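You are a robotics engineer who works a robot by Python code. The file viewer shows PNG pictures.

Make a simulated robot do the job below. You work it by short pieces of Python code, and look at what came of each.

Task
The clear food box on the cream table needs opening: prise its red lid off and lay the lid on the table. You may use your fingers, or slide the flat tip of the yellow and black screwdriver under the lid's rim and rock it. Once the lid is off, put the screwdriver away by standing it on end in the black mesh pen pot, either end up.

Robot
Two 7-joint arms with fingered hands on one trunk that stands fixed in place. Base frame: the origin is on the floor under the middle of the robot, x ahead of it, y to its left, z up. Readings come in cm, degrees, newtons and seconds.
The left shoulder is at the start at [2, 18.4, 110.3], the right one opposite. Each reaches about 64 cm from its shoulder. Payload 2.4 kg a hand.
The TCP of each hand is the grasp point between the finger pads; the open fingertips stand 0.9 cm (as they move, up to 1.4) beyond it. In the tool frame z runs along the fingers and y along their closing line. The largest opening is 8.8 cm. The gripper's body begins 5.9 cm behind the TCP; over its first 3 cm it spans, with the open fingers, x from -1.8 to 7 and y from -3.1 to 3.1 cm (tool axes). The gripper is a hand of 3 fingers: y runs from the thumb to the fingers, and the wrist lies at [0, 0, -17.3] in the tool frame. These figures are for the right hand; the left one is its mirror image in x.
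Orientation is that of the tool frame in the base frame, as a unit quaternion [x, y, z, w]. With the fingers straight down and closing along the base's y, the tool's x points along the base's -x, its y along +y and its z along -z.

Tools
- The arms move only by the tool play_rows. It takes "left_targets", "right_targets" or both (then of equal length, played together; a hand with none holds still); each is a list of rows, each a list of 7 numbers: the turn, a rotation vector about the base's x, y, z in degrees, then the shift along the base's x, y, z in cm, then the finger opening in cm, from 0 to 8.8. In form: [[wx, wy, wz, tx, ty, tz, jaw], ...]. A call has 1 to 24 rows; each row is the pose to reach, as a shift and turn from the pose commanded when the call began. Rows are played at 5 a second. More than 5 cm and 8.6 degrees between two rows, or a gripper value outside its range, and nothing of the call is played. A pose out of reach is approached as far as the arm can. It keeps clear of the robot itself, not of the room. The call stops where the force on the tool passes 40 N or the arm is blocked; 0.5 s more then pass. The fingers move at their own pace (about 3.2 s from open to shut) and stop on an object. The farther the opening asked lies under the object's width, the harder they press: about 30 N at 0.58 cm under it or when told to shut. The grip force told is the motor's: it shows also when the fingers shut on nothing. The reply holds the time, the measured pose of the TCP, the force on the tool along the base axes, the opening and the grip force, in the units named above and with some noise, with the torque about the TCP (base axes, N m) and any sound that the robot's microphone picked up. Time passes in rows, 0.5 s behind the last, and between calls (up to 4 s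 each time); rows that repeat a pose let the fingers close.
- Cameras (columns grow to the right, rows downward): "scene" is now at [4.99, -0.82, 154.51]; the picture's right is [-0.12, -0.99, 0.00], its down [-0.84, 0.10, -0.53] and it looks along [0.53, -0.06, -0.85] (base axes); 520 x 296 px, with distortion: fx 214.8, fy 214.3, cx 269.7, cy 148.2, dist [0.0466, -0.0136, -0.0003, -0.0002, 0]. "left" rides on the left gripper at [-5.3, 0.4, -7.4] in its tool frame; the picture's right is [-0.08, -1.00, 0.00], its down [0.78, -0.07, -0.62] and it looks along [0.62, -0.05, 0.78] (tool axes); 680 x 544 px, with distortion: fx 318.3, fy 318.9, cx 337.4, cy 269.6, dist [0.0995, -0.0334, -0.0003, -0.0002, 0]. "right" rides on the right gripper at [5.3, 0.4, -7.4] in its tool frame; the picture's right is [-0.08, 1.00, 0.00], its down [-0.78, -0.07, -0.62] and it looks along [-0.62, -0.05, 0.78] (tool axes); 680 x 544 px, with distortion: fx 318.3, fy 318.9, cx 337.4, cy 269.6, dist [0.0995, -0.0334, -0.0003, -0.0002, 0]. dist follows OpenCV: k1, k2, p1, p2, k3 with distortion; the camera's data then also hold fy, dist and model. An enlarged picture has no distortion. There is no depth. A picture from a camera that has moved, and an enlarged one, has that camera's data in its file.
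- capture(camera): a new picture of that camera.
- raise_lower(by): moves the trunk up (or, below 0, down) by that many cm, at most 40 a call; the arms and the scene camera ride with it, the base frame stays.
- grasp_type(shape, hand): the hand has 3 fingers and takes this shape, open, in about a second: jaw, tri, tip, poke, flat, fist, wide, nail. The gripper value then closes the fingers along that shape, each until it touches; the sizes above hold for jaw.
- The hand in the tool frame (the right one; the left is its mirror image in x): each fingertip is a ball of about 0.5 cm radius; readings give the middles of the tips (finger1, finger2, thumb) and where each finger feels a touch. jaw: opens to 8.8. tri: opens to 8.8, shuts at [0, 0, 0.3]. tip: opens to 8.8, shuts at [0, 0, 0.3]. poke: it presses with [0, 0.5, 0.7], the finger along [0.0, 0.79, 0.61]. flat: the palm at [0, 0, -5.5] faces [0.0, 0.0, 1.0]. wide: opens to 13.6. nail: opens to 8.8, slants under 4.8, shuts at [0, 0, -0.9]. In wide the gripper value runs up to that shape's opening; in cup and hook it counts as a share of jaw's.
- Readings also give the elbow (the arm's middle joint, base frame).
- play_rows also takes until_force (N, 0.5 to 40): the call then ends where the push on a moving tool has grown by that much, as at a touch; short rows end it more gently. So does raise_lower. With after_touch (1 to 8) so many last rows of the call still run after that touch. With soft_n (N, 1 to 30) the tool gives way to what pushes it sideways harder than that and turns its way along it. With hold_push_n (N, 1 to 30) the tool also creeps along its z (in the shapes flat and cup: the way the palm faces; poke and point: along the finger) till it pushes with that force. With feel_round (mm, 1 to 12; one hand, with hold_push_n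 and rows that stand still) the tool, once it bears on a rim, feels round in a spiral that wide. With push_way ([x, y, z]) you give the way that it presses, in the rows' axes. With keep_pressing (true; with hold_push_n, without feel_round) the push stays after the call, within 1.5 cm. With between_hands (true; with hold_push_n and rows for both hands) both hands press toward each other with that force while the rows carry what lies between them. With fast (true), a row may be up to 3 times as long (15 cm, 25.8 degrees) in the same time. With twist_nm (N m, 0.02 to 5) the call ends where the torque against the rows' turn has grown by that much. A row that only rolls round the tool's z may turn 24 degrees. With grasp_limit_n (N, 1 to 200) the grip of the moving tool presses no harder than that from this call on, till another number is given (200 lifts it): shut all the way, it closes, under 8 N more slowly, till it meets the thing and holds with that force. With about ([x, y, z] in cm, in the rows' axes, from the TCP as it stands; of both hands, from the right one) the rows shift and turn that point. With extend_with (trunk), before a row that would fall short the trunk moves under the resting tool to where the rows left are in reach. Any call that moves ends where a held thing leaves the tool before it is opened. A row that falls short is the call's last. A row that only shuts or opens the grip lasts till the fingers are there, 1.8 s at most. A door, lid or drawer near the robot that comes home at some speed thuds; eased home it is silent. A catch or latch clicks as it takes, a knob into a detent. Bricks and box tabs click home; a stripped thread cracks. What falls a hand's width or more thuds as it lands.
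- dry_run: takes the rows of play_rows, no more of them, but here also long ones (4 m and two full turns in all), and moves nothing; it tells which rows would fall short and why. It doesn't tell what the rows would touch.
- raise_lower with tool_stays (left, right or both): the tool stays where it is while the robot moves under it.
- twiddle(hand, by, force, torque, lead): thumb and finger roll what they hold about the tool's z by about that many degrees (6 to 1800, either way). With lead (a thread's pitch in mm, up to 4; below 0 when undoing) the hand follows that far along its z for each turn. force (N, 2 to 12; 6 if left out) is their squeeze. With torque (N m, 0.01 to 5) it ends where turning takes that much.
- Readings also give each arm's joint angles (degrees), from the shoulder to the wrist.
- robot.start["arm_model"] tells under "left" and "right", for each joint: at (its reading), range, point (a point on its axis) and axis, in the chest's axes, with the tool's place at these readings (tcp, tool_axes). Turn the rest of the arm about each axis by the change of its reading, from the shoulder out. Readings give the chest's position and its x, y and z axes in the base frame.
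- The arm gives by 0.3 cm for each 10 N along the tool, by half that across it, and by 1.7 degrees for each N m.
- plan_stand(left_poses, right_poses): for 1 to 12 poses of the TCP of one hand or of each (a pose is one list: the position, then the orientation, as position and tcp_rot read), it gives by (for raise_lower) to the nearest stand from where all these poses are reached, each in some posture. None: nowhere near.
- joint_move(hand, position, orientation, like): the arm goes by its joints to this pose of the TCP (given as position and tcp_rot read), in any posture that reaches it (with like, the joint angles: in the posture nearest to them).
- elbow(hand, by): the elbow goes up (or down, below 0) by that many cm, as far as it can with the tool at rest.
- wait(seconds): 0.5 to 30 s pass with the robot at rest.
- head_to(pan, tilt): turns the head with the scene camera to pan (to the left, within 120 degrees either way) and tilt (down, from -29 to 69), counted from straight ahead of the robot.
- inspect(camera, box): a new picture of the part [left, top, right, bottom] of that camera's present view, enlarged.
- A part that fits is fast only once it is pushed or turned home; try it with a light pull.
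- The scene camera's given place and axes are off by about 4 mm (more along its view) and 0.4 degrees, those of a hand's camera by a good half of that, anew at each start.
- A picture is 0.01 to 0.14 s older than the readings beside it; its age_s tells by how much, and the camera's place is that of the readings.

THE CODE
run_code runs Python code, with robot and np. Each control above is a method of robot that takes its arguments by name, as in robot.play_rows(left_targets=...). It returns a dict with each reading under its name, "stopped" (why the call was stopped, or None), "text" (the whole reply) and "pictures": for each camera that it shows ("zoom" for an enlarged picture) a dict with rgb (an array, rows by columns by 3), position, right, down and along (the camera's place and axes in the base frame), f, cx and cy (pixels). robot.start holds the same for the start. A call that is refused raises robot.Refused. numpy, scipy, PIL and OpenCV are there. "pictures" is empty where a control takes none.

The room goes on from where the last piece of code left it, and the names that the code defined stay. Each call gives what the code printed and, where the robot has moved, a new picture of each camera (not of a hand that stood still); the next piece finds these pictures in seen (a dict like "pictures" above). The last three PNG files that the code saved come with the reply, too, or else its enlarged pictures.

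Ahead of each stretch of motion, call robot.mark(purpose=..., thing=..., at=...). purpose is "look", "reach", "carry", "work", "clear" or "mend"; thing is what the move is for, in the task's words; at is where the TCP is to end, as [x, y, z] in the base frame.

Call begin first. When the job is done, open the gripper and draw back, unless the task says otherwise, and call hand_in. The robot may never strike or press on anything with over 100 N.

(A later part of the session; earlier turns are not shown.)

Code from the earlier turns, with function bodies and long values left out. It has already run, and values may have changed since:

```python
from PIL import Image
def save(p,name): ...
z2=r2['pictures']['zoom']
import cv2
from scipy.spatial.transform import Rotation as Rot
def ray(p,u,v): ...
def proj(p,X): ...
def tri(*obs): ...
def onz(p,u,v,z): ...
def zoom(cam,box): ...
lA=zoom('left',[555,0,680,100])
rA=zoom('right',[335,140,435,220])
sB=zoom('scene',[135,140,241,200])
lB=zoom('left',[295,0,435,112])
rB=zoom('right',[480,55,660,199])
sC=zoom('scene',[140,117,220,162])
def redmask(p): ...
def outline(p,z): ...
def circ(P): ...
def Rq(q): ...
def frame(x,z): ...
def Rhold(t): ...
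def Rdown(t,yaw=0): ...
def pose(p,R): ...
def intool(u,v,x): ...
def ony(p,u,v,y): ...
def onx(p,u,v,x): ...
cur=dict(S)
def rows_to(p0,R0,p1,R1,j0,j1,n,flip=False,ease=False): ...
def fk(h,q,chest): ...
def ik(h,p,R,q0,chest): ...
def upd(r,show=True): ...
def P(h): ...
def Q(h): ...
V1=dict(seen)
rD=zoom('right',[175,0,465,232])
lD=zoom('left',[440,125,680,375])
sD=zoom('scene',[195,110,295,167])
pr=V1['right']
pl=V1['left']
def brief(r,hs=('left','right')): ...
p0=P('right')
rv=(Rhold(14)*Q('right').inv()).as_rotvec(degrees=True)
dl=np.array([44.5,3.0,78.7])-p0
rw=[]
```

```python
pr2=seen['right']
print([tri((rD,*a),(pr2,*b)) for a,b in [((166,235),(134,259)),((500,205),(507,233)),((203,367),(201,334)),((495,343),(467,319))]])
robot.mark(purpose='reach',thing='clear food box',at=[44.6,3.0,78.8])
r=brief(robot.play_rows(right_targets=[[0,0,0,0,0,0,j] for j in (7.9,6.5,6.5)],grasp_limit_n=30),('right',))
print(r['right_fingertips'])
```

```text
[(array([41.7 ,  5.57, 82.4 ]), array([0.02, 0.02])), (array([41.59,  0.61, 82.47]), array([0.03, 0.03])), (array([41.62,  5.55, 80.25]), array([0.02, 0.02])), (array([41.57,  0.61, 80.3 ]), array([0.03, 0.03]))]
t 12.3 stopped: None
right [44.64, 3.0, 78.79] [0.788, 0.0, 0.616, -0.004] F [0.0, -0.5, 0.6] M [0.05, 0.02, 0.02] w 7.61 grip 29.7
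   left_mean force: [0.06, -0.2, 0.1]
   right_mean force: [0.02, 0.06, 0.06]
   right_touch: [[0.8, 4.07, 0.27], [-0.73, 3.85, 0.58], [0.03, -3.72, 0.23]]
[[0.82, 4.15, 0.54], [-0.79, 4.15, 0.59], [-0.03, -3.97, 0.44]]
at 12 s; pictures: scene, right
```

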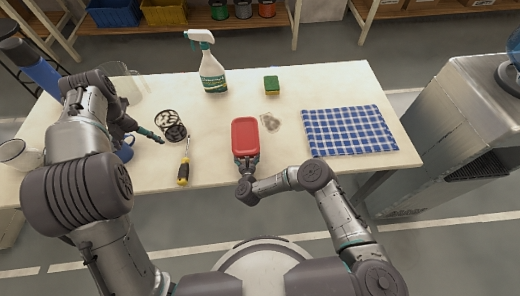

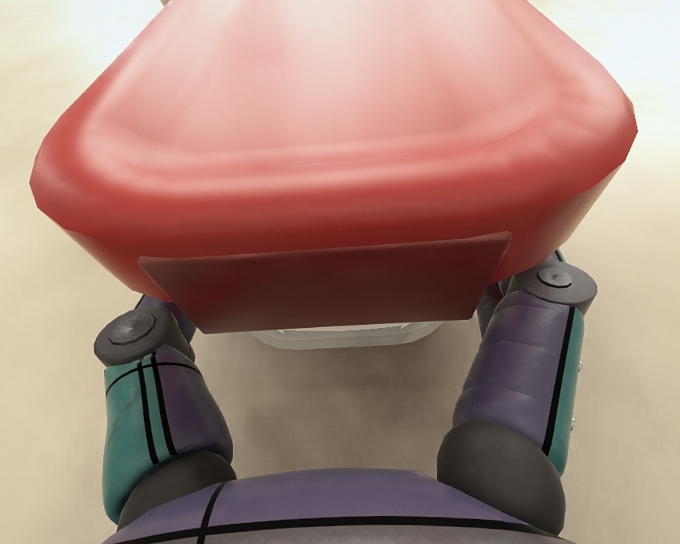

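```python
robot.mark(purpose='reach',thing='red lid',at=[44.8,3.0,82.0])
r=brief(robot.grasp_type(shape='wide',hand='left'),('left',));print(r['left_fingertips'])
def bez(p0,R0,ctrl,R1,j0,j1,n,rend=1.0):
    from math import comb
    C=np.array([p0]+list(ctrl),float);m=len(C)-1;t=np.linspace(0,1,400)
    B=sum(comb(m,i)*((1-t)**(m-i)*t**i)[:,None]*C[i] for i in range(m+1))
    L=np.r_[0,np.cumsum(np.linalg.norm(np.diff(B,axis=0),axis=1))];L/=L[-1]
    rv=(R1*R0.inv()).as_rotvec(degrees=True);out=[]
    for i in range(1,n+1):
        u=i/n;s=0.4*u+0.6*(1-np.cos(np.pi*u))/2;k=min(1,u/rend)
        p=np.array([np.interp(s,L,B[:,a]) for a in range(3)])
        out.append(list(map(float,np.r_[rv*k,p-p0,j0+(j1-j0)*k])))
    return out
print(robot.dry_run(left_targets=bez(P('left'),Q('left'),[[43,3,99],[44.8,3.0,81.8]],Rdown(8),13.6,11.2,18,.8))['text'])
rw=bez(P('left'),Q('left'),[[42.5,4,98],[44.3,3.0,85.5]],Rdown(8),13.6,11.2,15,.85)
d=robot.dry_run(left_targets=rw);print(d['text'])
if 'every row is in reach' in d['text']:
    r=brief(robot.play_rows(left_targets=rw));print(r['left_fingertips'],r['left_joint angles'])
```

```text
t 13.2 stopped: None
left [37.54, 27.86, 99.89] [0.0, 1.0, 0.0, 0.0] F [-0.8, -0.2, -0.3] M [0.01, 0.04, 0.01] w 13.61 grip 0.1
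   right_touch: [[0.72, 4.02, 0.34], [-0.69, 3.9, 0.47], [0.05, -3.73, 0.25]]
[[-0.86, 7.32, -1.35], [0.85, 7.23, -1.27], [0.01, -7.17, -1.33]]
every row is in reach
left fingertips at the last pose, as now bent (base frame): [[45.4, 10.3, 83.2], [43.8, 10.3, 82.9], [44.6, -4.2, 83.1]]
every row is in reach
left fingertips at the last pose, as now bent (base frame): [[44.9, 10.3, 86.9], [43.3, 10.3, 86.6], [44.1, -4.2, 86.8]]
t 16.7 stopped: None
left [44.34, 3.04, 85.44] [-0.001, 0.998, -0.001, 0.07] F [0.2, 0.6, 0.0] M [-0.04, -0.03, 0.01] w 11.12 grip 0.0
right [44.64, 2.98, 78.78] [0.788, -0.001, 0.616, -0.004] F [-0.6, -0.7, -0.3] M [-0.03, 0.04, 0.01] w 7.6 grip 29.9
   right_touch: [[0.72, 3.89, 0.29], [-0.77, 3.86, 0.5], [-0.09, -3.76, 0.19]]
[[-0.85, 6.08, -0.42], [0.84, 6.07, -0.41], [-0.03, -6.2, -0.56]] [122.1, -15.5, 15.8, 58.1, -9.9, -55.7, 116.1]
at 17 s; pictures: scene, left
```

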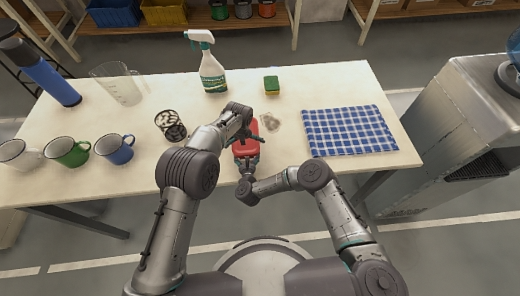

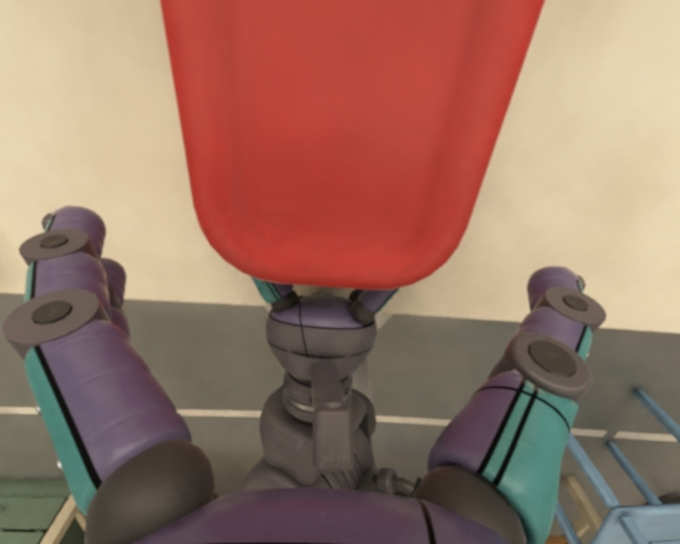

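```python
V2=dict(seen);pl=seen['left']
E=[onz(pl,u,v,82.8) for u,v in [(161,5),(195,200),(543,5),(469,220)]];print(E)
yc=(E[1][1]+E[3][1])/2;print(yc)
sE=zoom('scene',[130,95,220,146])
tg=np.array([45.0,(yc+3.03)/2+0.05,81.7])
robot.mark(purpose='reach',thing='red lid',at=list(map(float,tg)))
rw=rows_to(P('left'),Q('left'),tg,Rdown(8),11.2,10.8,5)
r=brief(robot.play_rows(left_targets=rw,until_force=6))
if not r['stopped']:
    r=brief(robot.play_rows(left_targets=[[0,0,0,0,0,0,j] for j in (9.8,8.2,8.2)]));print(r['left_fingertips'])
cr=robot.capture(camera='right')['pictures']['right'];save(cr,'r.png')
```

```text
[array([49.63,  7.85, 82.8 ]), array([44.65,  7.83, 82.8 ]), array([50.43, -1.77, 82.8 ]), array([44.67, -1.7 , 82.8 ])]
3.065368348523248
t 18.7 stopped: None
left [44.84, 3.27, 81.64] [0.0, 0.998, -0.001, 0.07] F [0.2, -0.4, -0.2] M [-0.03, -0.02, 0.05] w 10.88 grip 0.0
right [44.64, 2.99, 78.78] [0.788, -0.001, 0.616, -0.004] F [0.1, 0.1, -0.3] M [-0.01, 0.0, -0.01] w 7.6 grip 29.9
   right_touch: [[0.81, 4.03, 0.32], [-0.71, 3.96, 0.51], [0.02, -3.67, 0.22]]
t 20.4 stopped: None
left [44.9, 3.11, 81.71] [-0.001, 0.998, -0.002, 0.07] F [-1.0, -2.5, 2.2] M [-0.01, 0.01, 0.04] w 9.25 grip 13.2
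right [44.64, 3.01, 78.77] [0.788, -0.001, 0.616, -0.004] F [0.3, 2.1, -0.2] M [-0.02, 0.03, -0.03] w 7.6 grip 30.0
   left_mean force: [-0.44, -1.14, 1.47]
   left_touch: [[-0.69, 4.62, -0.93], [0.53, 4.61, 0.08], [0.01, -4.96, -1.05]]
   right_mean force: [0.19, 1.03, -0.03]
   right_touch: [[0.78, 3.94, 0.22], [-0.63, 3.9, 0.55], [-0.03, -3.71, 0.12]]
[[-0.84, 5.24, 0.11], [0.76, 4.96, 0.24], [0.05, -5.48, -0.07]]
at 20 s; pictures: scene, left, r.png
```

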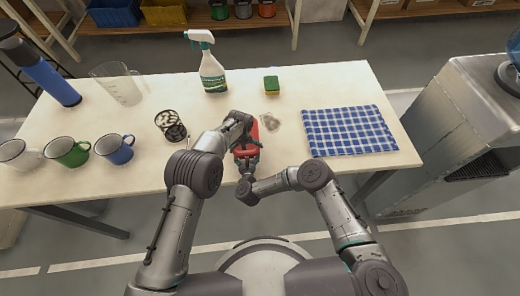

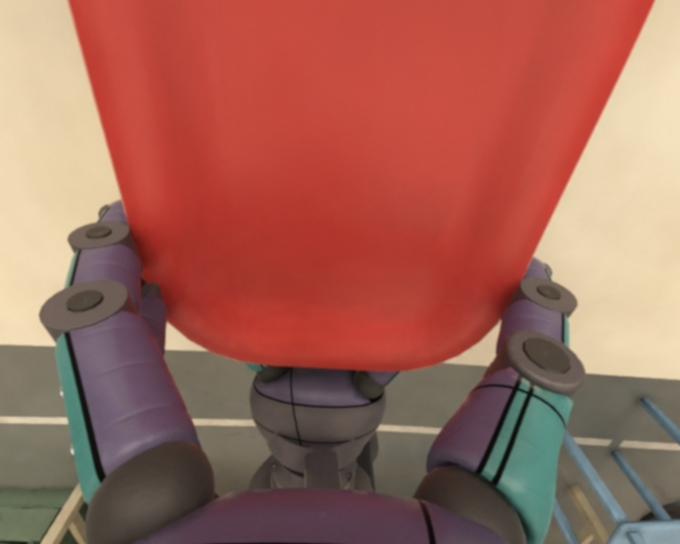

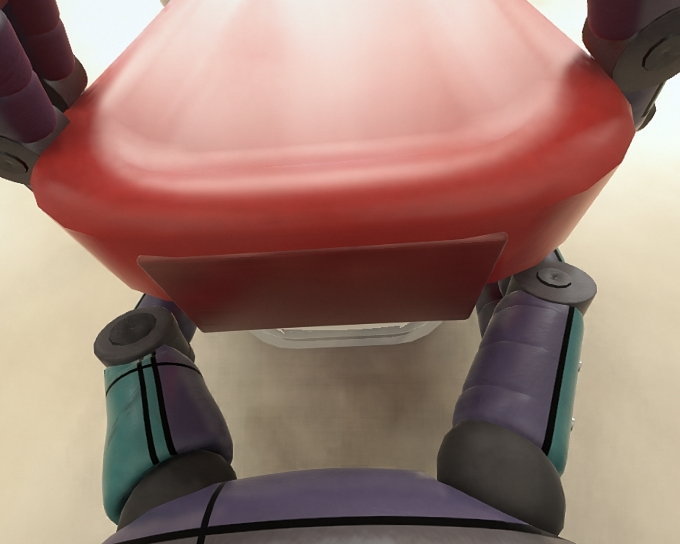

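```python
robot.mark(purpose='work',thing='red lid',at=[44.9,3.1,83.5])
rw=[[0,0,0,0,0,0,7.0]]+[[0,0.3*i,0,0,0,0.2*i,7.0] for i in range(1,6)]
r=brief(robot.play_rows(left_targets=rw));print(r['left_fingertips'])
cr=robot.capture(camera='right')['pictures']['right'];save(cr,'r.png')
```

```text
t 22.1 stopped: None
left [45.05, 3.01, 82.66] [0.001, 0.998, 0.003, 0.056] F [-0.7, -1.0, -0.3] M [0.01, 0.02, 0.06] w 8.37 grip 26.6
right [44.67, 2.99, 78.8] [0.788, -0.001, 0.616, -0.004] F [1.5, 0.7, 0.6] M [-0.01, -0.01, -0.06] w 7.6 grip 30.3
   left_touch: [[-0.64, 4.82, -0.79], [0.48, 4.43, 0.06], [0.02, -5.07, -0.67]]
   right_touch: [[0.82, 4.01, 0.24], [-0.67, 3.87, 0.5], [-0.01, -3.78, 0.19]]
   heard: pop
[[-0.85, 5.06, 0.24], [0.83, 4.82, 0.28], [-0.02, -5.44, 0.01]]
at 22 s; pictures: scene, left, r.png
```

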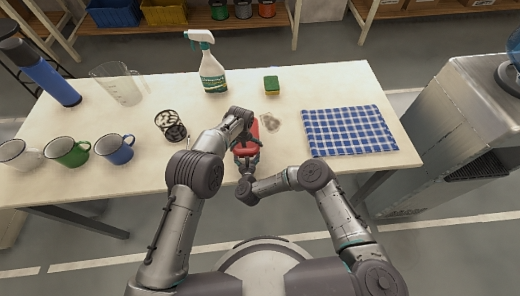

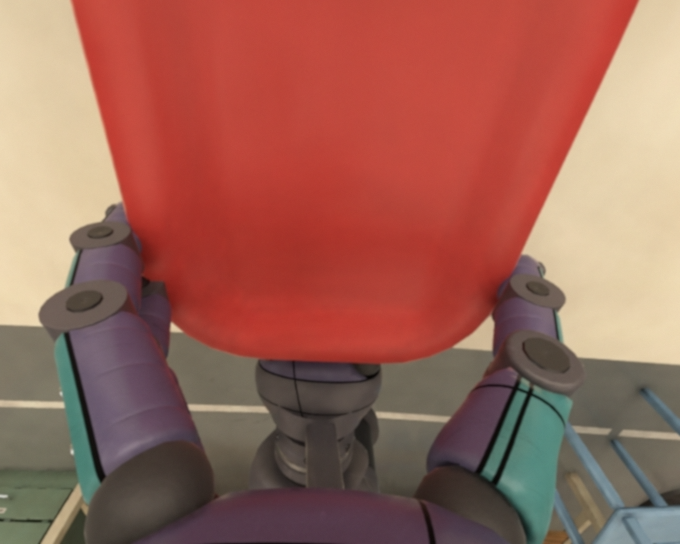

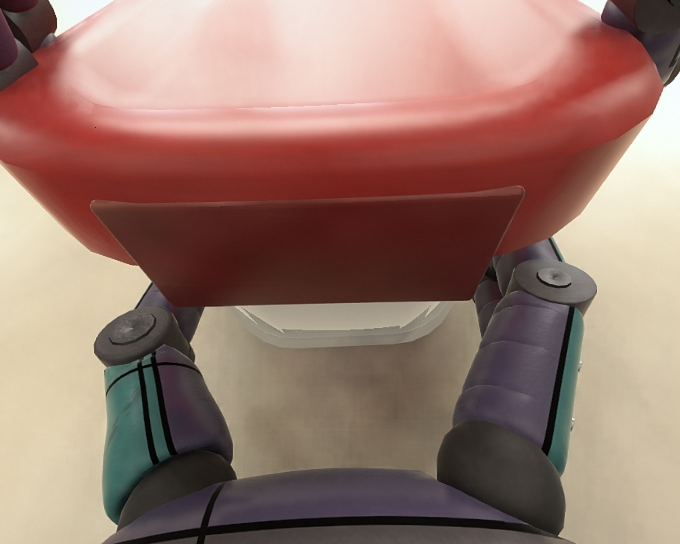

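```python
robot.mark(purpose='carry',thing='red lid',at=[45.3,14.7,78.0])
rw=[[0,-0.25*i,0,x,0,z,7.0] for i,(x,z) in enumerate([(0,.4),(0,.9),(0,1.5),(.1,2.2),(.25,2.9),(.4,3.5)],1)]
r=brief(robot.play_rows(left_targets=rw,until_force=12));print(r['left_fingertips'])
cr=robot.capture(camera='right')['pictures']['right'];save(cr,'r.png')
sF=zoom('scene',[195,105,305,167]);save(sF,'s.png')
```

```text
t 24.0 stopped: None
left [45.35, 3.1, 86.2] [0.0, 0.998, 0.001, 0.067] F [0.6, 0.3, -1.4] M [-0.02, 0.07, 0.02] w 8.28 grip 30.3
right [44.64, 2.98, 78.79] [0.788, -0.001, 0.616, -0.003] F [0.1, 0.7, -0.2] M [-0.03, 0.01, -0.03] w 7.6 grip 30.1
   left_touch: [[-0.76, 4.85, -0.55], [0.62, 4.53, 0.13], [-0.02, -4.96, -0.49]]
   right_touch: [[0.82, 4.02, 0.29], [-0.65, 3.93, 0.47], [0.03, -3.74, 0.18]]
[[-0.85, 5.06, 0.24], [0.8, 4.67, 0.26], [-0.02, -5.44, 0.01]]
at 24 s; pictures: scene, left, r.png, s.png
```

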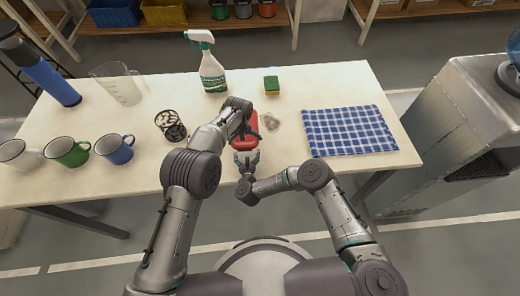

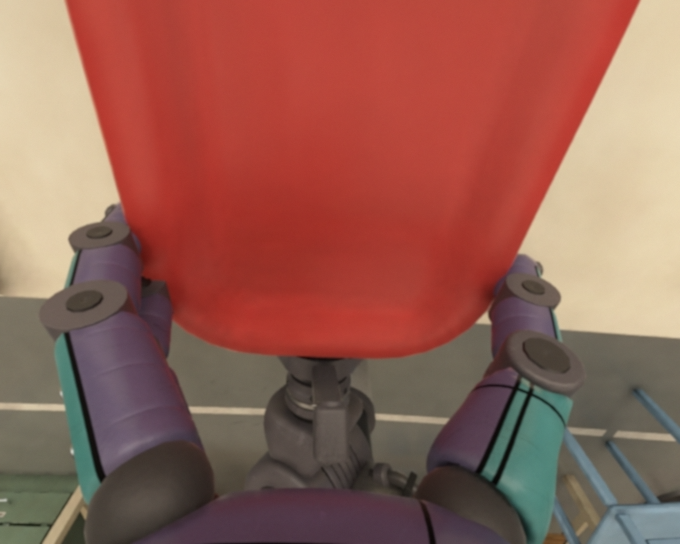

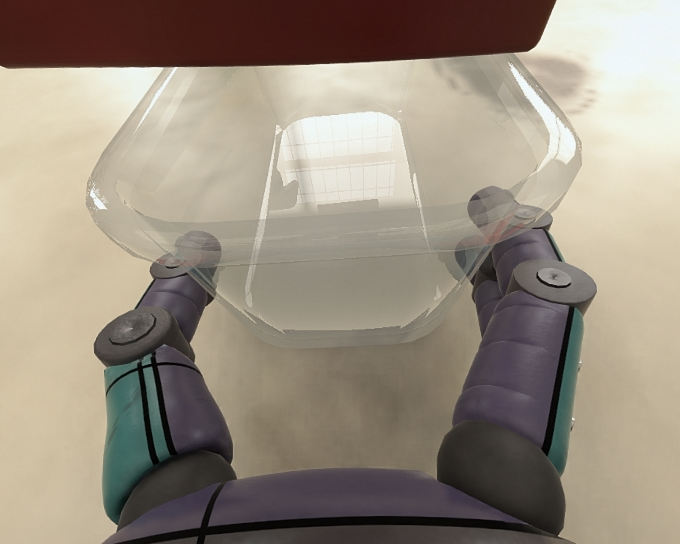

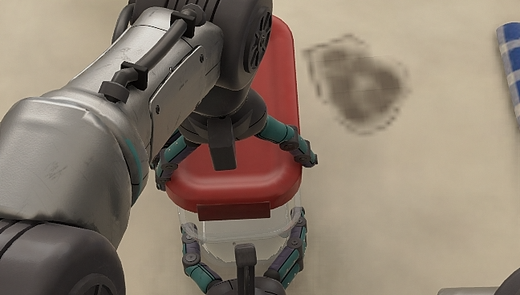

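```python
robot.mark(purpose='carry',thing='red lid',at=[45.0,15.0,78.2])
n=12
L=bez(P('left'),Q('left'),[[45.3,14.5,87],[45.1,15.0,86],[45.0,15.0,79.6]],Rdown(5.5),7,7,n)
Rr=[]
for i in range(1,n+1):
    u=max(0,(i-3)/(n-3));s=(1-np.cos(np.pi*u))/2
    Rr.append([0,0,0,float(-10.5*s),0,float(2.5*max(0,(s-.3)/.7)),8.8])
d=robot.dry_run(left_targets=L,right_targets=Rr);print(d['text'])
if 'every row is in reach' in d['text']:
    r=brief(robot.play_rows(left_targets=L,right_targets=Rr))
    if not r['stopped']:
        r=brief(robot.play_rows(left_targets=[[0,0,0,0,0,-0.25*i,7.0] for i in range(1,10)],until_force=2.5))
sF=zoom('scene',[165,105,275,167]);save(sF,'s.png')
cr=robot.capture(camera='right')['pictures']['right'];save(cr,'r.png')
```

```text
every row is in reach
left fingertips at the last pose, as now bent (base frame): [[45.9, 20.0, 79.5], [44.3, 19.7, 79.2], [45.0, 9.6, 79.6]]
right fingertips at the last pose, as now bent (base frame): [[34.7, -1.1, 81.9], [34.4, -1.0, 80.3], [34.5, 7.1, 81.1]]
t 26.8 stopped: None
left [44.99, 14.95, 79.61] [0.0, 0.999, 0.002, 0.053] F [-0.5, 0.2, -0.4] M [-0.01, 0.02, -0.02] w 8.29 grip 30.3
right [34.15, 3.07, 81.31] [0.788, -0.001, 0.616, -0.003] F [-0.5, 0.1, -0.5] M [0.04, 0.0, 0.01] w 8.8 grip 0.0
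   left_touch: [[-0.71, 4.71, -0.52], [0.66, 4.51, 0.09], [-0.03, -4.98, -0.51]]
t 29.6 stopped: None
left [44.95, 14.95, 77.39] [0.0, 0.999, -0.001, 0.051] F [0.0, -0.6, -0.2] M [0.02, -0.01, 0.0] w 8.27 grip 30.8
right [34.18, 3.05, 81.3] [0.788, -0.001, 0.616, -0.003] F [-0.3, -0.4, 0.1] M [0.03, 0.01, 0.03] w 8.8 grip 0.0
   left_touch: [[-0.83, 4.67, -0.45], [0.51, 4.36, 0.06], [0.0, -5.0, -0.56]]
at 30 s; pictures: scene, right, left, s.png, r.png
```

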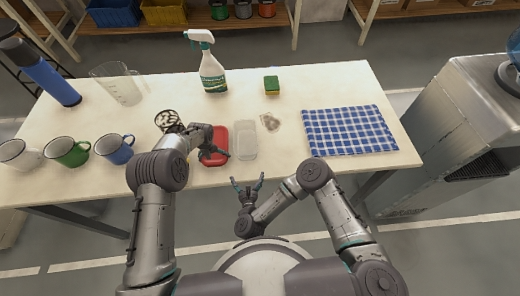

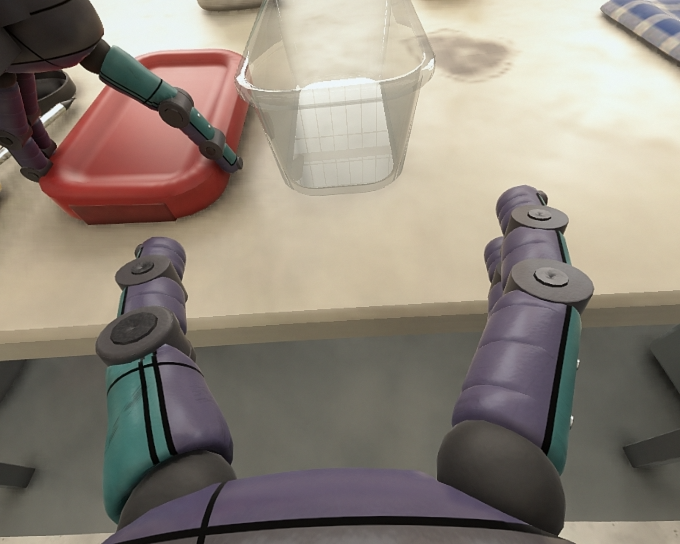

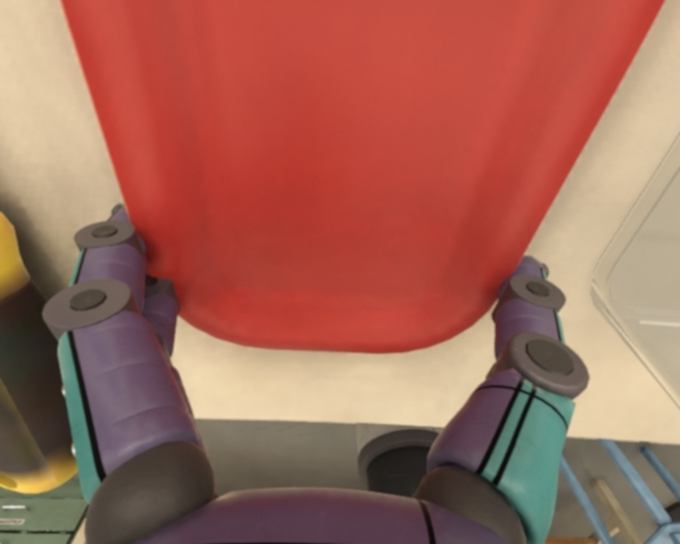

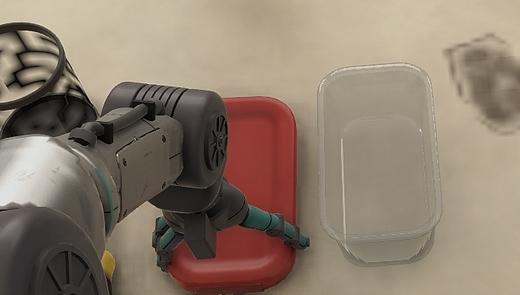

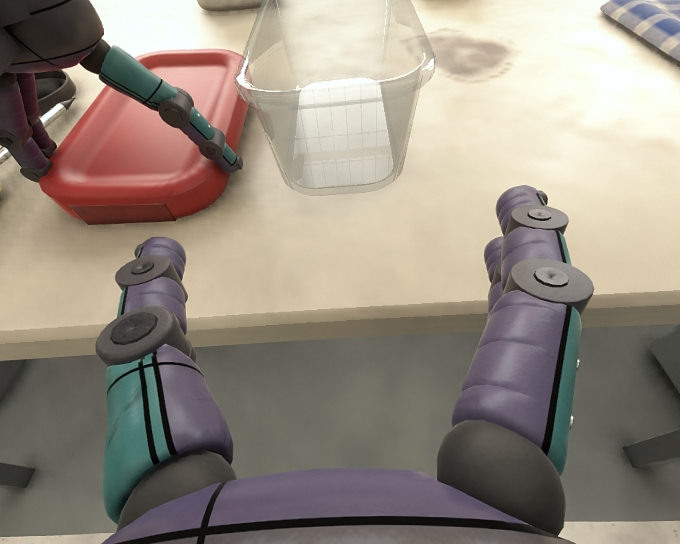

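```python
pl=V1['left']
print('butt',onz(pl,367,133,77.9),'neck',onz(pl,380,5,77.9),'S',onz(sE,0,0,77.9)[:0],onz(sB,286.5,147,77.9),onz(rB,273,410,77.9),onz(sB,299,41,77.7),'neck R',onz(rB,297,350,77.9),onz(rB,398,56,77.9))
robot.mark(purpose='clear',thing='red lid',at=[44.9,15.5,82.5])
rw=[[0,0,0,0,0,0,10.6]]*2+[[0,0,0,0,y,z,10.6] for y,z in [(0,.6),(0,1.7),(0,3.0),(.2,4.2),(.6,5.1)]]
r=brief(robot.play_rows(left_targets=rw),('left',))
robot.mark(purpose='reach',thing='yellow and black screwdriver',at=[44.5,24.5,77.9])
r=brief(robot.grasp_type(shape='jaw',hand='left'),('left',))
print(robot.dry_run(left_targets=bez(P('left'),Q('left'),[[44.7,24.5,86],[44.6,24.5,77.9]],Rdown(-6),8.8,4.4,14,.8))['text'])
rw=bez(P('left'),Q('left'),[[44.7,21,84.5],[44.6,24.5,83]],Rdown(-6),8.8,4.4,8,.9)
d=robot.dry_run(left_targets=rw);print(d['text'])
if 'every row is in reach' in d['text']:
    r=brief(robot.play_rows(left_targets=rw),('left',));print(r['left_fingertips'],r['left_joint angles'],r['chest position'],r['right_position'])
cr=robot.capture(camera='right')['pictures']['right'];save(cr,'r.png')
```

```text
butt [35.03 25.14 77.9 ] neck [43.13 25.46 77.9 ] S [] [46.52 24.27 77.9 ] [45.88 24.27 77.9 ] [56.78 23.96 77.7 ] neck R [43.84 24.44 77.9 ] [35.32 24.63 77.9 ]
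t 32.5 stopped: None
left [44.83, 15.61, 82.38] [0.0, 0.999, -0.001, 0.051] F [-0.6, 0.0, 0.0] M [-0.01, -0.04, 0.0] w 10.68 grip 0.0
t 33.4 stopped: None
left [44.83, 15.61, 82.35] [0.0, 0.999, 0.0, 0.051] F [1.0, 0.4, 0.3] M [0.04, 0.02, 0.01] w 8.78 grip 0.1
every row is in reach
left fingertips at the last pose, as now bent (base frame): [[45.6, 29.4, 77.5], [44.0, 29.4, 77.7], [44.8, 19.4, 77.7]]
every row is in reach
left fingertips at the last pose, as now bent (base frame): [[45.6, 29.4, 82.6], [44.0, 29.4, 82.8], [44.8, 19.4, 82.8]]
t 35.5 stopped: None
left [44.77, 24.49, 83.1] [-0.001, 0.999, 0.002, -0.052] F [-0.8, -0.4, -0.4] M [0.01, -0.03, -0.02] w 4.74 grip 0.0
[[-0.73, 2.81, 0.31], [0.87, 2.82, 0.27], [-0.12, -3.03, 0.29]] [109.4, 11.2, 8.8, 40.4, -13.4, -75.5, 87.1] [-0.01, 0.01, 100.34] [34.18, 3.06, 81.3]
at 35 s; pictures: scene, left, r.png
```

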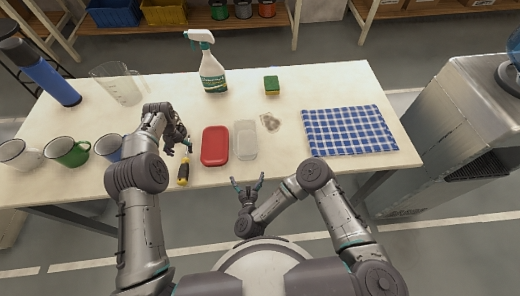

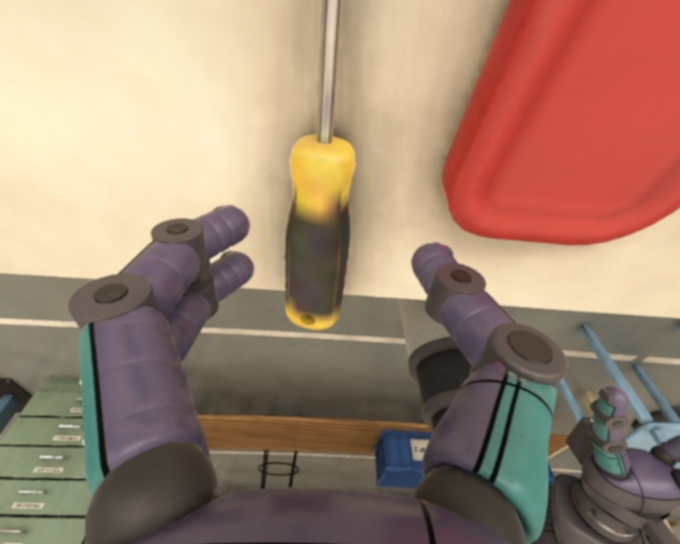

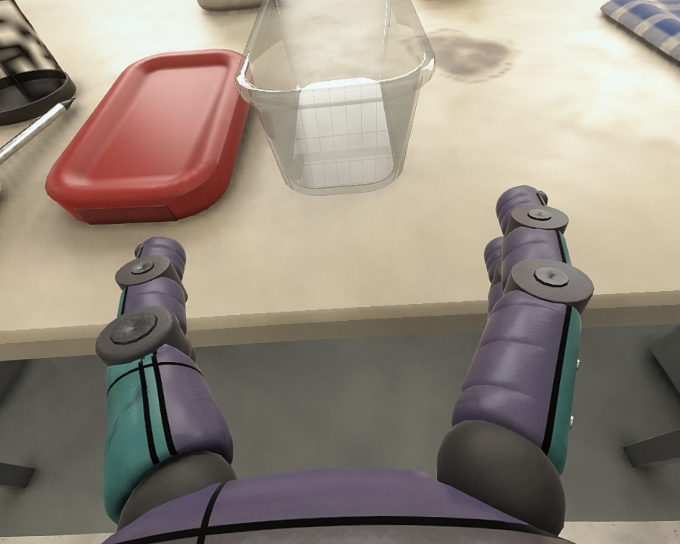

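```python
V3=dict(seen);pl=seen['left']
for z in (77.7,78): print(z,[onz(pl,u,v,z) for u,v in [(332,0),(325,141),(290,162),(355,160),(294,195),(349,197),(286,255),(349,255),(311,330)]])
print('hole',tri((pl,308,319),(lB,313,428),(rB,419,121)),'root',tri((pl,325,141),(rB,273,410),(sB,286.5,147)))
print('tip',tri((cr,75,99),(sB,299,41)))
for z in (76.5,): print('pot base',[onz(cr,u,v,z) for u,v in [(0,125),(30,119),(74,95)]], circ(np.array([onz(sC,u,v,z) for u,v in [(222,215),(240,241),(277,252),(320,240),(348,211)]])))
save(sE,'s.png')
lE=zoom('left',[200,120,470,336]);save(lE,'l.png')
rE=zoom('right',[0,0,200,160]);save(rE,'r.png')
```

```text
77.7 [array([49.56, 25.09, 77.7 ]), array([45.6 , 25.07, 77.7 ]), array([44.64, 26.43, 77.7 ]), array([44.97, 23.84, 77.7 ]), array([43.16, 26.29, 77.7 ]), array([43.29, 23.89, 77.7 ]), array([39.61, 26.74, 77.7 ]), array([39.92, 23.51, 77.7 ]), array([33.13, 25.28, 77.7 ])]
78 [array([49.59, 25.08, 78.  ]), array([45.73, 25.07, 78.  ]), array([44.79, 26.39, 78.  ]), array([45.11, 23.86, 78.  ]), array([43.34, 26.26, 78.  ]), array([43.47, 23.91, 78.  ]), array([39.88, 26.7 , 78.  ]), array([40.19, 23.55, 78.  ]), array([33.56, 25.27, 78.  ])]
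hole (array([36.58, 25.27, 79.3 ]), array([0.17, 0.22, 0.35])) root (array([46.03, 24.52, 78.06]), array([0.6 , 0.32, 0.49]))
tip (array([57.16, 24.61, 76.61]), array([0.45, 0.45]))
pot base [array([53.38, 29.14, 76.5 ]), array([53.98, 27.13, 76.5 ]), array([57.67, 25.41, 76.5 ])] (array([58.95, 29.35]), np.float64(4.2954842684802665))
at 35 s; pictures: s.png, l.png, r.png
```

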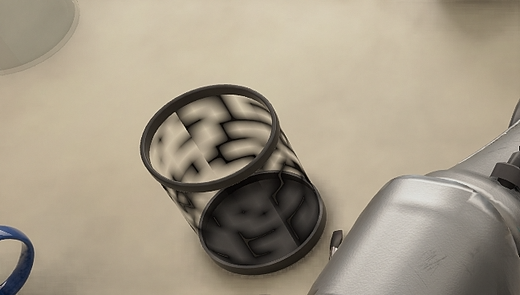

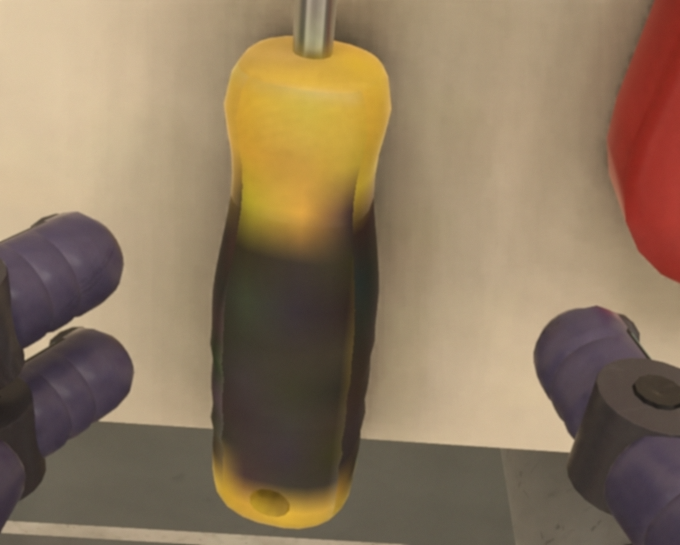

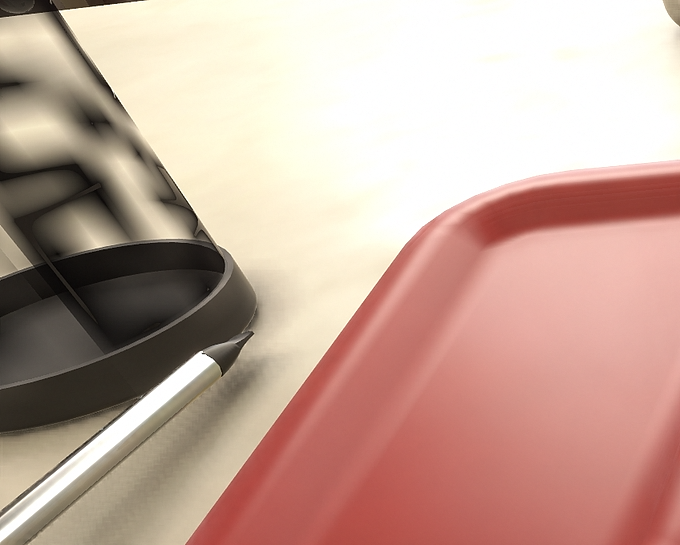

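```python
robot.mark(purpose='reach',thing='yellow and black screwdriver',at=[44.15,25.1,78.1])
rw=bez(P('left'),Q('left'),[[44.2,25.1,81],[44.15,25.12,78.1]],Rdown(-6,-0.5),4.4,3.8,7,.8)
r=brief(robot.play_rows(left_targets=rw,until_force=6),('left',))
if not r['stopped']:
    r=brief(robot.play_rows(left_targets=[[0,0,0,0,0,0,j] for j in (2.6,1.0,1.0)],grasp_limit_n=22),('left',));print(r['left_fingertips'])
```

```text
t 37.9 stopped: None
left [44.16, 25.03, 78.15] [0.006, 0.999, -0.002, -0.052] F [-0.5, 0.5, 0.1] M [0.0, 0.01, -0.01] w 3.81 grip 0.0
t 39.7 stopped: None
left [44.09, 25.09, 78.18] [0.006, 0.999, -0.002, -0.052] F [-0.4, -1.1, 2.1] M [0.0, -0.05, 0.01] w 2.02 grip 22.5
   left_mean force: [0.07, -0.4, 0.87]
   left_touch: [[-0.76, 1.34, 0.36], [0.71, 1.23, 0.53], [-0.01, -1.15, 0.2]]
   right_mean force: [-0.16, 0.0, -0.1]
[[-0.81, 1.59, 0.3], [0.77, 1.43, 0.29], [-0.04, -1.23, 0.11]]
at 40 s; pictures: scene, left
```

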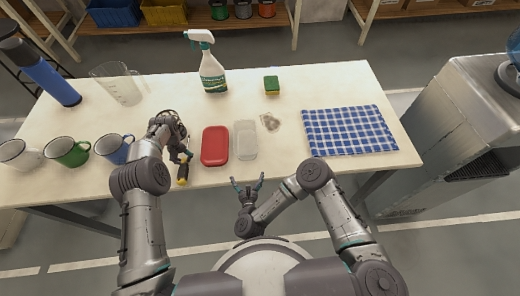

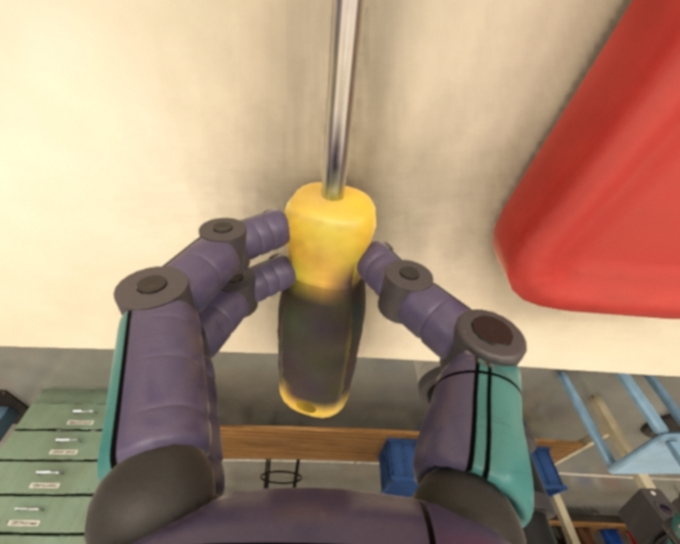

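```python
Pg,Rg=P('left'),Q('left');V4=dict(seen)
butt_t=Rg.inv().apply(np.array([35.1,25.25,78.0])-Pg);print(butt_t)
R1=Rdown(76,8);pot=np.array([58.0,29.95])
tg=np.r_[pot-[0.4,0],89.0]-R1.apply(butt_t);print(tg)
robot.mark(purpose='carry',thing='yellow and black screwdriver',at=[59.3,30.1,86.5])
n=22
rw=bez(Pg,Rg,[[43.3,24.3,90],[47,27,100],tg],R1,1.0,1.0,n)
rv=(R1*Rg.inv()).as_rotvec(degrees=True)
for i in range(n):
    u=np.clip((i-0.5)/(n-3.5),0,1);k=0.5*u+0.25*(1-np.cos(np.pi*u));rw[i][:3]=list(map(float,rv*k))
print(np.array([Pg+r_[3:6]+(Rot.from_rotvec(r_[:3],degrees=True)*Rg).apply(butt_t) for r_ in rw]))
d=robot.dry_run(left_targets=rw);print(d['text'])
if 'every row is in reach' in d['text']:
    r=brief(robot.play_rows(left_targets=rw),('left',));print(r['left_fingertips'],r['left_joint angles'],r['left_elbow'])
    sG=zoom('scene',[105,65,255,150]);save(sG,'s.png')
    lG=zoom('left',[200,190,460,398]);save(lG,'l.png')
```

```text
[8.92 0.05 1.11]
[58.68 30.05 97.93]
[[35.06 25.21 78.63]
 [35.03 25.15 79.26]
 [35.03 25.08 79.82]
 [35.1  25.02 80.45]
 [35.25 24.97 81.16]
 [35.53 24.96 81.94]
 [35.96 24.99 82.78]
 [36.59 25.08 83.68]
 [37.43 25.24 84.61]
 [38.52 25.47 85.57]
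 [39.87 25.78 86.51]
 [41.47 26.17 87.39]
 [43.31 26.62 88.16]
 [45.32 27.11 88.75]
 [47.41 27.61 89.16]
 [49.49 28.1  89.37]
 [51.47 28.55 89.44]
 [53.28 28.95 89.41]
 [54.87 29.29 89.32]
 [56.21 29.58 89.19]
 [56.99 29.79 89.1 ]
 [57.6  29.95 89.  ]]
every row is in reach
left fingertips at the last pose, as now bent (base frame): [[59.0, 31.7, 98.6], [58.7, 31.5, 97.0], [59.0, 28.8, 97.8]]
t 44.5 stopped: None
left [58.92, 29.93, 97.82] [-0.056, 0.786, 0.045, 0.614] F [0.0, 0.5, -0.9] M [0.01, 0.0, 0.04] w 2.03 grip 22.1
   left_touch: [[-0.77, 1.33, 0.36], [0.83, 1.18, 0.49], [0.02, -1.05, 0.19]]
[[-0.85, 1.57, 0.34], [0.86, 1.43, 0.27], [-0.04, -1.23, 0.11]] [125.2, 9.9, -8.5, 66.9, -15.1, 19.0, 104.3] [22.92, 23.0, 111.75]
at 45 s; pictures: scene, left, s.png, l.png
```

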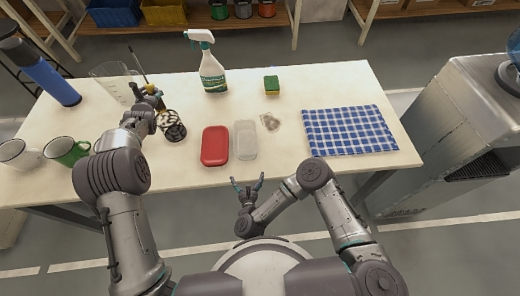

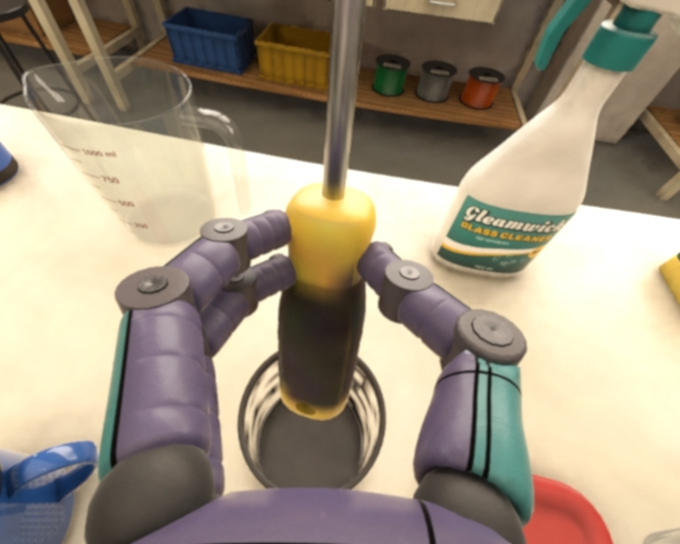

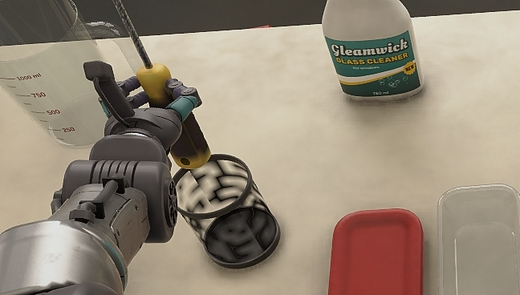

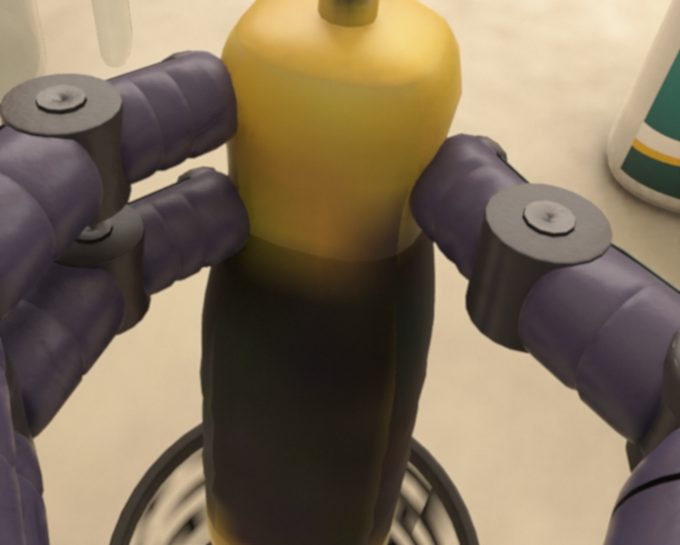

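```python
V5=dict(seen);pl=seen['left']
rim=[(277,352),(252,378),(238,422),(246,462),(265,487),(354,487),(376,461),(386,420),(378,385),(358,357)]
for z in (84.5,85,85.5,86,86.5,87):
    print(z,circ(np.array([onz(pl,u,v,z) for u,v in rim])),circ(np.array([onz(sC,u,v,z) for u,v in [(167,130),(185,91),(250,61),(292,74),(309,107),(290,148),(225,177),(185,165)]])))
print('base',circ(np.array([onz(sC,u,v,77.3) for u,v in [(220,205),(238,233),(277,245),(320,231),(345,203),(349,182),(335,155)]])))
lH=zoom('left',[212,340,412,500]);save(lH,'l.png')
```

```text
84.5 (array([58.07, 30.21]), np.float64(4.28326290513142)) (array([59.56, 29.85]), np.float64(4.278660086935456))
85 (array([57.95, 30.2 ]), np.float64(4.177607678068541)) (array([59.17, 29.63]), np.float64(4.248102594526986))
85.5 (array([57.82, 30.18]), np.float64(4.071952451005351)) (array([58.78, 29.42]), np.float64(4.217545102119709))
86 (array([57.69, 30.17]), np.float64(3.966297223942413)) (array([58.39, 29.2 ]), np.float64(4.186987609712061))
86.5 (array([57.57, 30.15]), np.float64(3.8606419968793353)) (array([58.  , 28.98]), np.float64(4.156430117304501))
87 (array([57.44, 30.14]), np.float64(3.754986769816409)) (array([57.61, 28.76]), np.float64(4.125872624896257))
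base (array([58.68, 29.29]), np.float64(4.0435783972104575))
at 45 s; pictures: l.png
```

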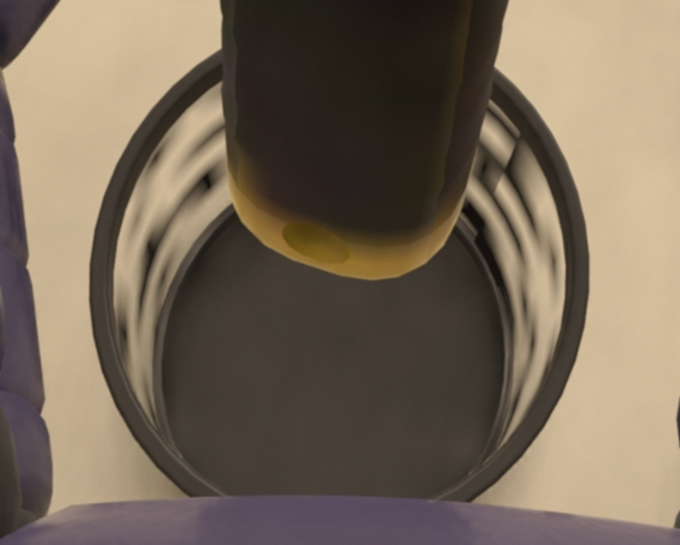

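```python
pot=np.array([57.9,30.2]);R2=Rdown(66,8);fw=np.array([np.cos(np.radians(8)),np.sin(np.radians(8))])
tg=np.r_[pot-0.8*fw,77.25]-R2.apply(butt_t);print(tg)
robot.mark(purpose='carry',thing='yellow and black screwdriver',at=list(map(float,tg)))
rw=bez(P('left'),Q('left'),[tg+[0,0,6],tg+[0,0,1.8]],R2,1.0,1.0,10,.8)
d=robot.dry_run(left_targets=rw);print(d['text'])
if 'every row is in reach' in d['text']:
    r=brief(robot.play_rows(left_targets=rw),('left',))
    if not r['stopped']:
        r=brief(robot.play_rows(left_targets=rows_to(P('left'),Q('left'),tg,R2,1.0,1.0,6),until_force=2.0),('left',))
sG=zoom('scene',[120,90,220,147]);save(sG,'s.png')
rE=zoom('right',[0,0,200,160]);save(rE,'r.png')
```

```text
[59.7  30.4  85.85]
every row is in reach
left fingertips at the last pose, as now bent (base frame): [[59.9, 32.1, 88.3], [59.3, 31.9, 86.8], [59.8, 29.2, 87.7]]
t 47.0 stopped: None
left [59.51, 30.53, 87.73] [-0.057, 0.837, 0.037, 0.543] F [0.6, -0.5, -0.8] M [-0.02, -0.03, 0.03] w 1.98 grip 22.2
   left_touch: [[-0.77, 1.33, 0.35], [0.83, 1.22, 0.54], [0.05, -1.09, 0.23]]
t 48.9 stopped: stopped in row 6 (left hand): the force on the tool changed by as much as was asked; the commanded pose now lies on the row's line, as far along as the tool got
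left [59.79, 30.31, 86.12] [-0.058, 0.837, 0.037, 0.543] F [-1.1, 0.3, 0.5] M [0.02, -0.02, 0.0] w 1.96 grip 22.2
   left_touch: [[-0.75, 1.31, 0.4], [0.71, 1.23, 0.46], [0.1, -1.08, 0.24]]
   stopped in row 6 (left hand): the force on the tool changed by as much as was asked; the commanded pose now lies on the row's line, as far along as the tool got
at 49 s; pictures: scene, left, s.png, r.png
```

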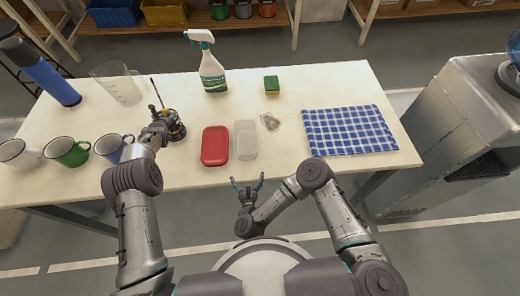

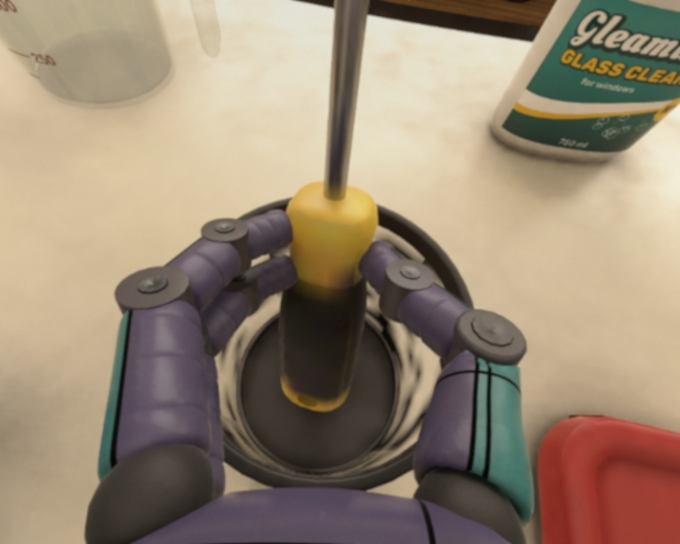

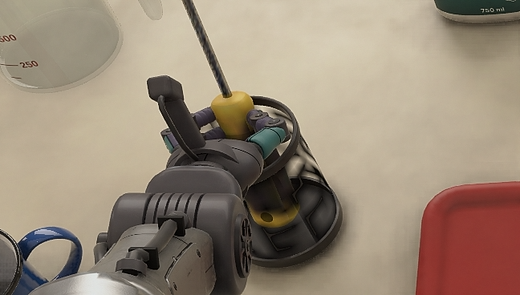

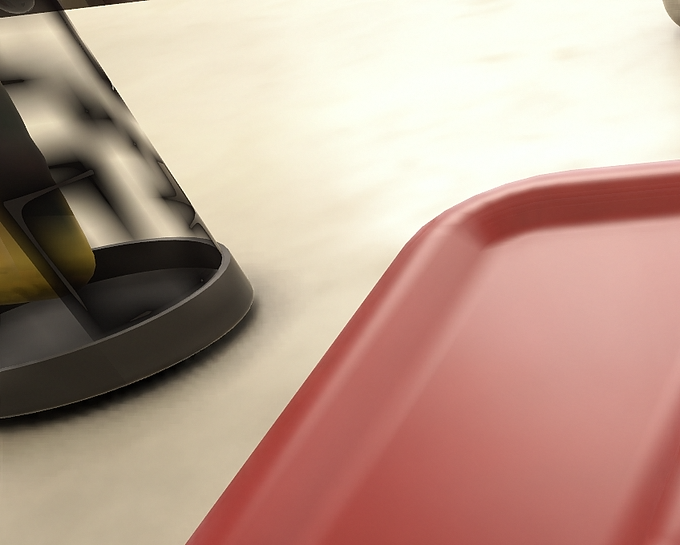

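```python
pl=seen['left'];lI=zoom('left',[140,180,540,500]);save(lI,'l.png')
rim=[(245,214),(288,198),(380,205),(425,232),(458,272),(473,306),(415,463),(370,486),(268,485),(225,458)]
for z in (85,85.3,85.6): print(z,circ(np.array([onz(pl,u,v,z) for u,v in rim])))
for nme,t in dict(tip=[.8,1.43,.27],dip=[.8,2.55,-1.3],diplow=[1.55,2.55,-1.3],pip=[.8,3.4,-3.6],piplow=[1.7,3.4,-3.6],neck=[.8,0,.3],butt=butt_t).items():
    X=P('left')+Q('left').apply(t);print(nme,X,np.linalg.norm(X[:2]-pot))
print(cur['left_fingertips'])
```

```text
85 (array([58.53, 30.36]), np.float64(4.332245944957557))
85.3 (array([58.42, 30.36]), np.float64(4.185555901674773))
85.6 (array([58.31, 30.36]), np.float64(4.038865858391739))
tip [59.52 31.71 85.28] 2.214166337942503
dip [57.94 32.63 85.92] 2.428313683465093
diplow [57.64 32.59 85.23] 2.3995905402889397
pip [55.74 33.18 86.85] 3.68026809117615
piplow [55.38 33.13 86.03] 3.8652322546289466
neck [59.74 30.3  85.27] 1.8412594801363884
butt [57.19 30.   77.52] 0.7426558660766717
[[-0.85, 1.57, 0.34], [0.86, 1.43, 0.27], [-0.03, -1.35, 0.2]]
at 49 s; pictures: l.png
```

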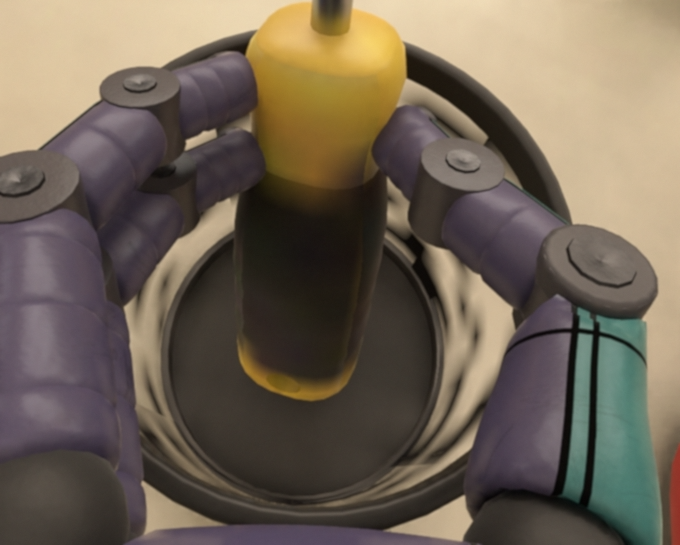

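```python
sE2=zoom('scene',[130,95,220,146])
A=np.asarray(sE['rgb']);B=np.asarray(sE2['rgb'])
im=np.concatenate([A[50:295,110:360],B[50:295,110:360],((A.astype(int)+B)//2).astype('uint8')[50:295,110:360]],1)
Image.fromarray(im).resize((1500,490),Image.LANCZOS).save('cmp.png')
cl=robot.capture(camera='left')['pictures']['left']
A=np.asarray(V5['left']['rgb'])[0:440,220:440];B=np.asarray(cl['rgb'])[0:440,220:440]
Image.fromarray(np.concatenate([A,B,((A.astype(int)+B)//2).astype('uint8')],1)).resize((1320,880),Image.LANCZOS).save('cmp2.png')
rE2=zoom('right',[0,0,170,136]);a=np.asarray(rE2['rgb'])/255.;Image.fromarray((a**0.55*255).astype('uint8')).save('r.png')
```

```text
at 49 s; pictures: cmp.png, cmp2.png, r.png
```

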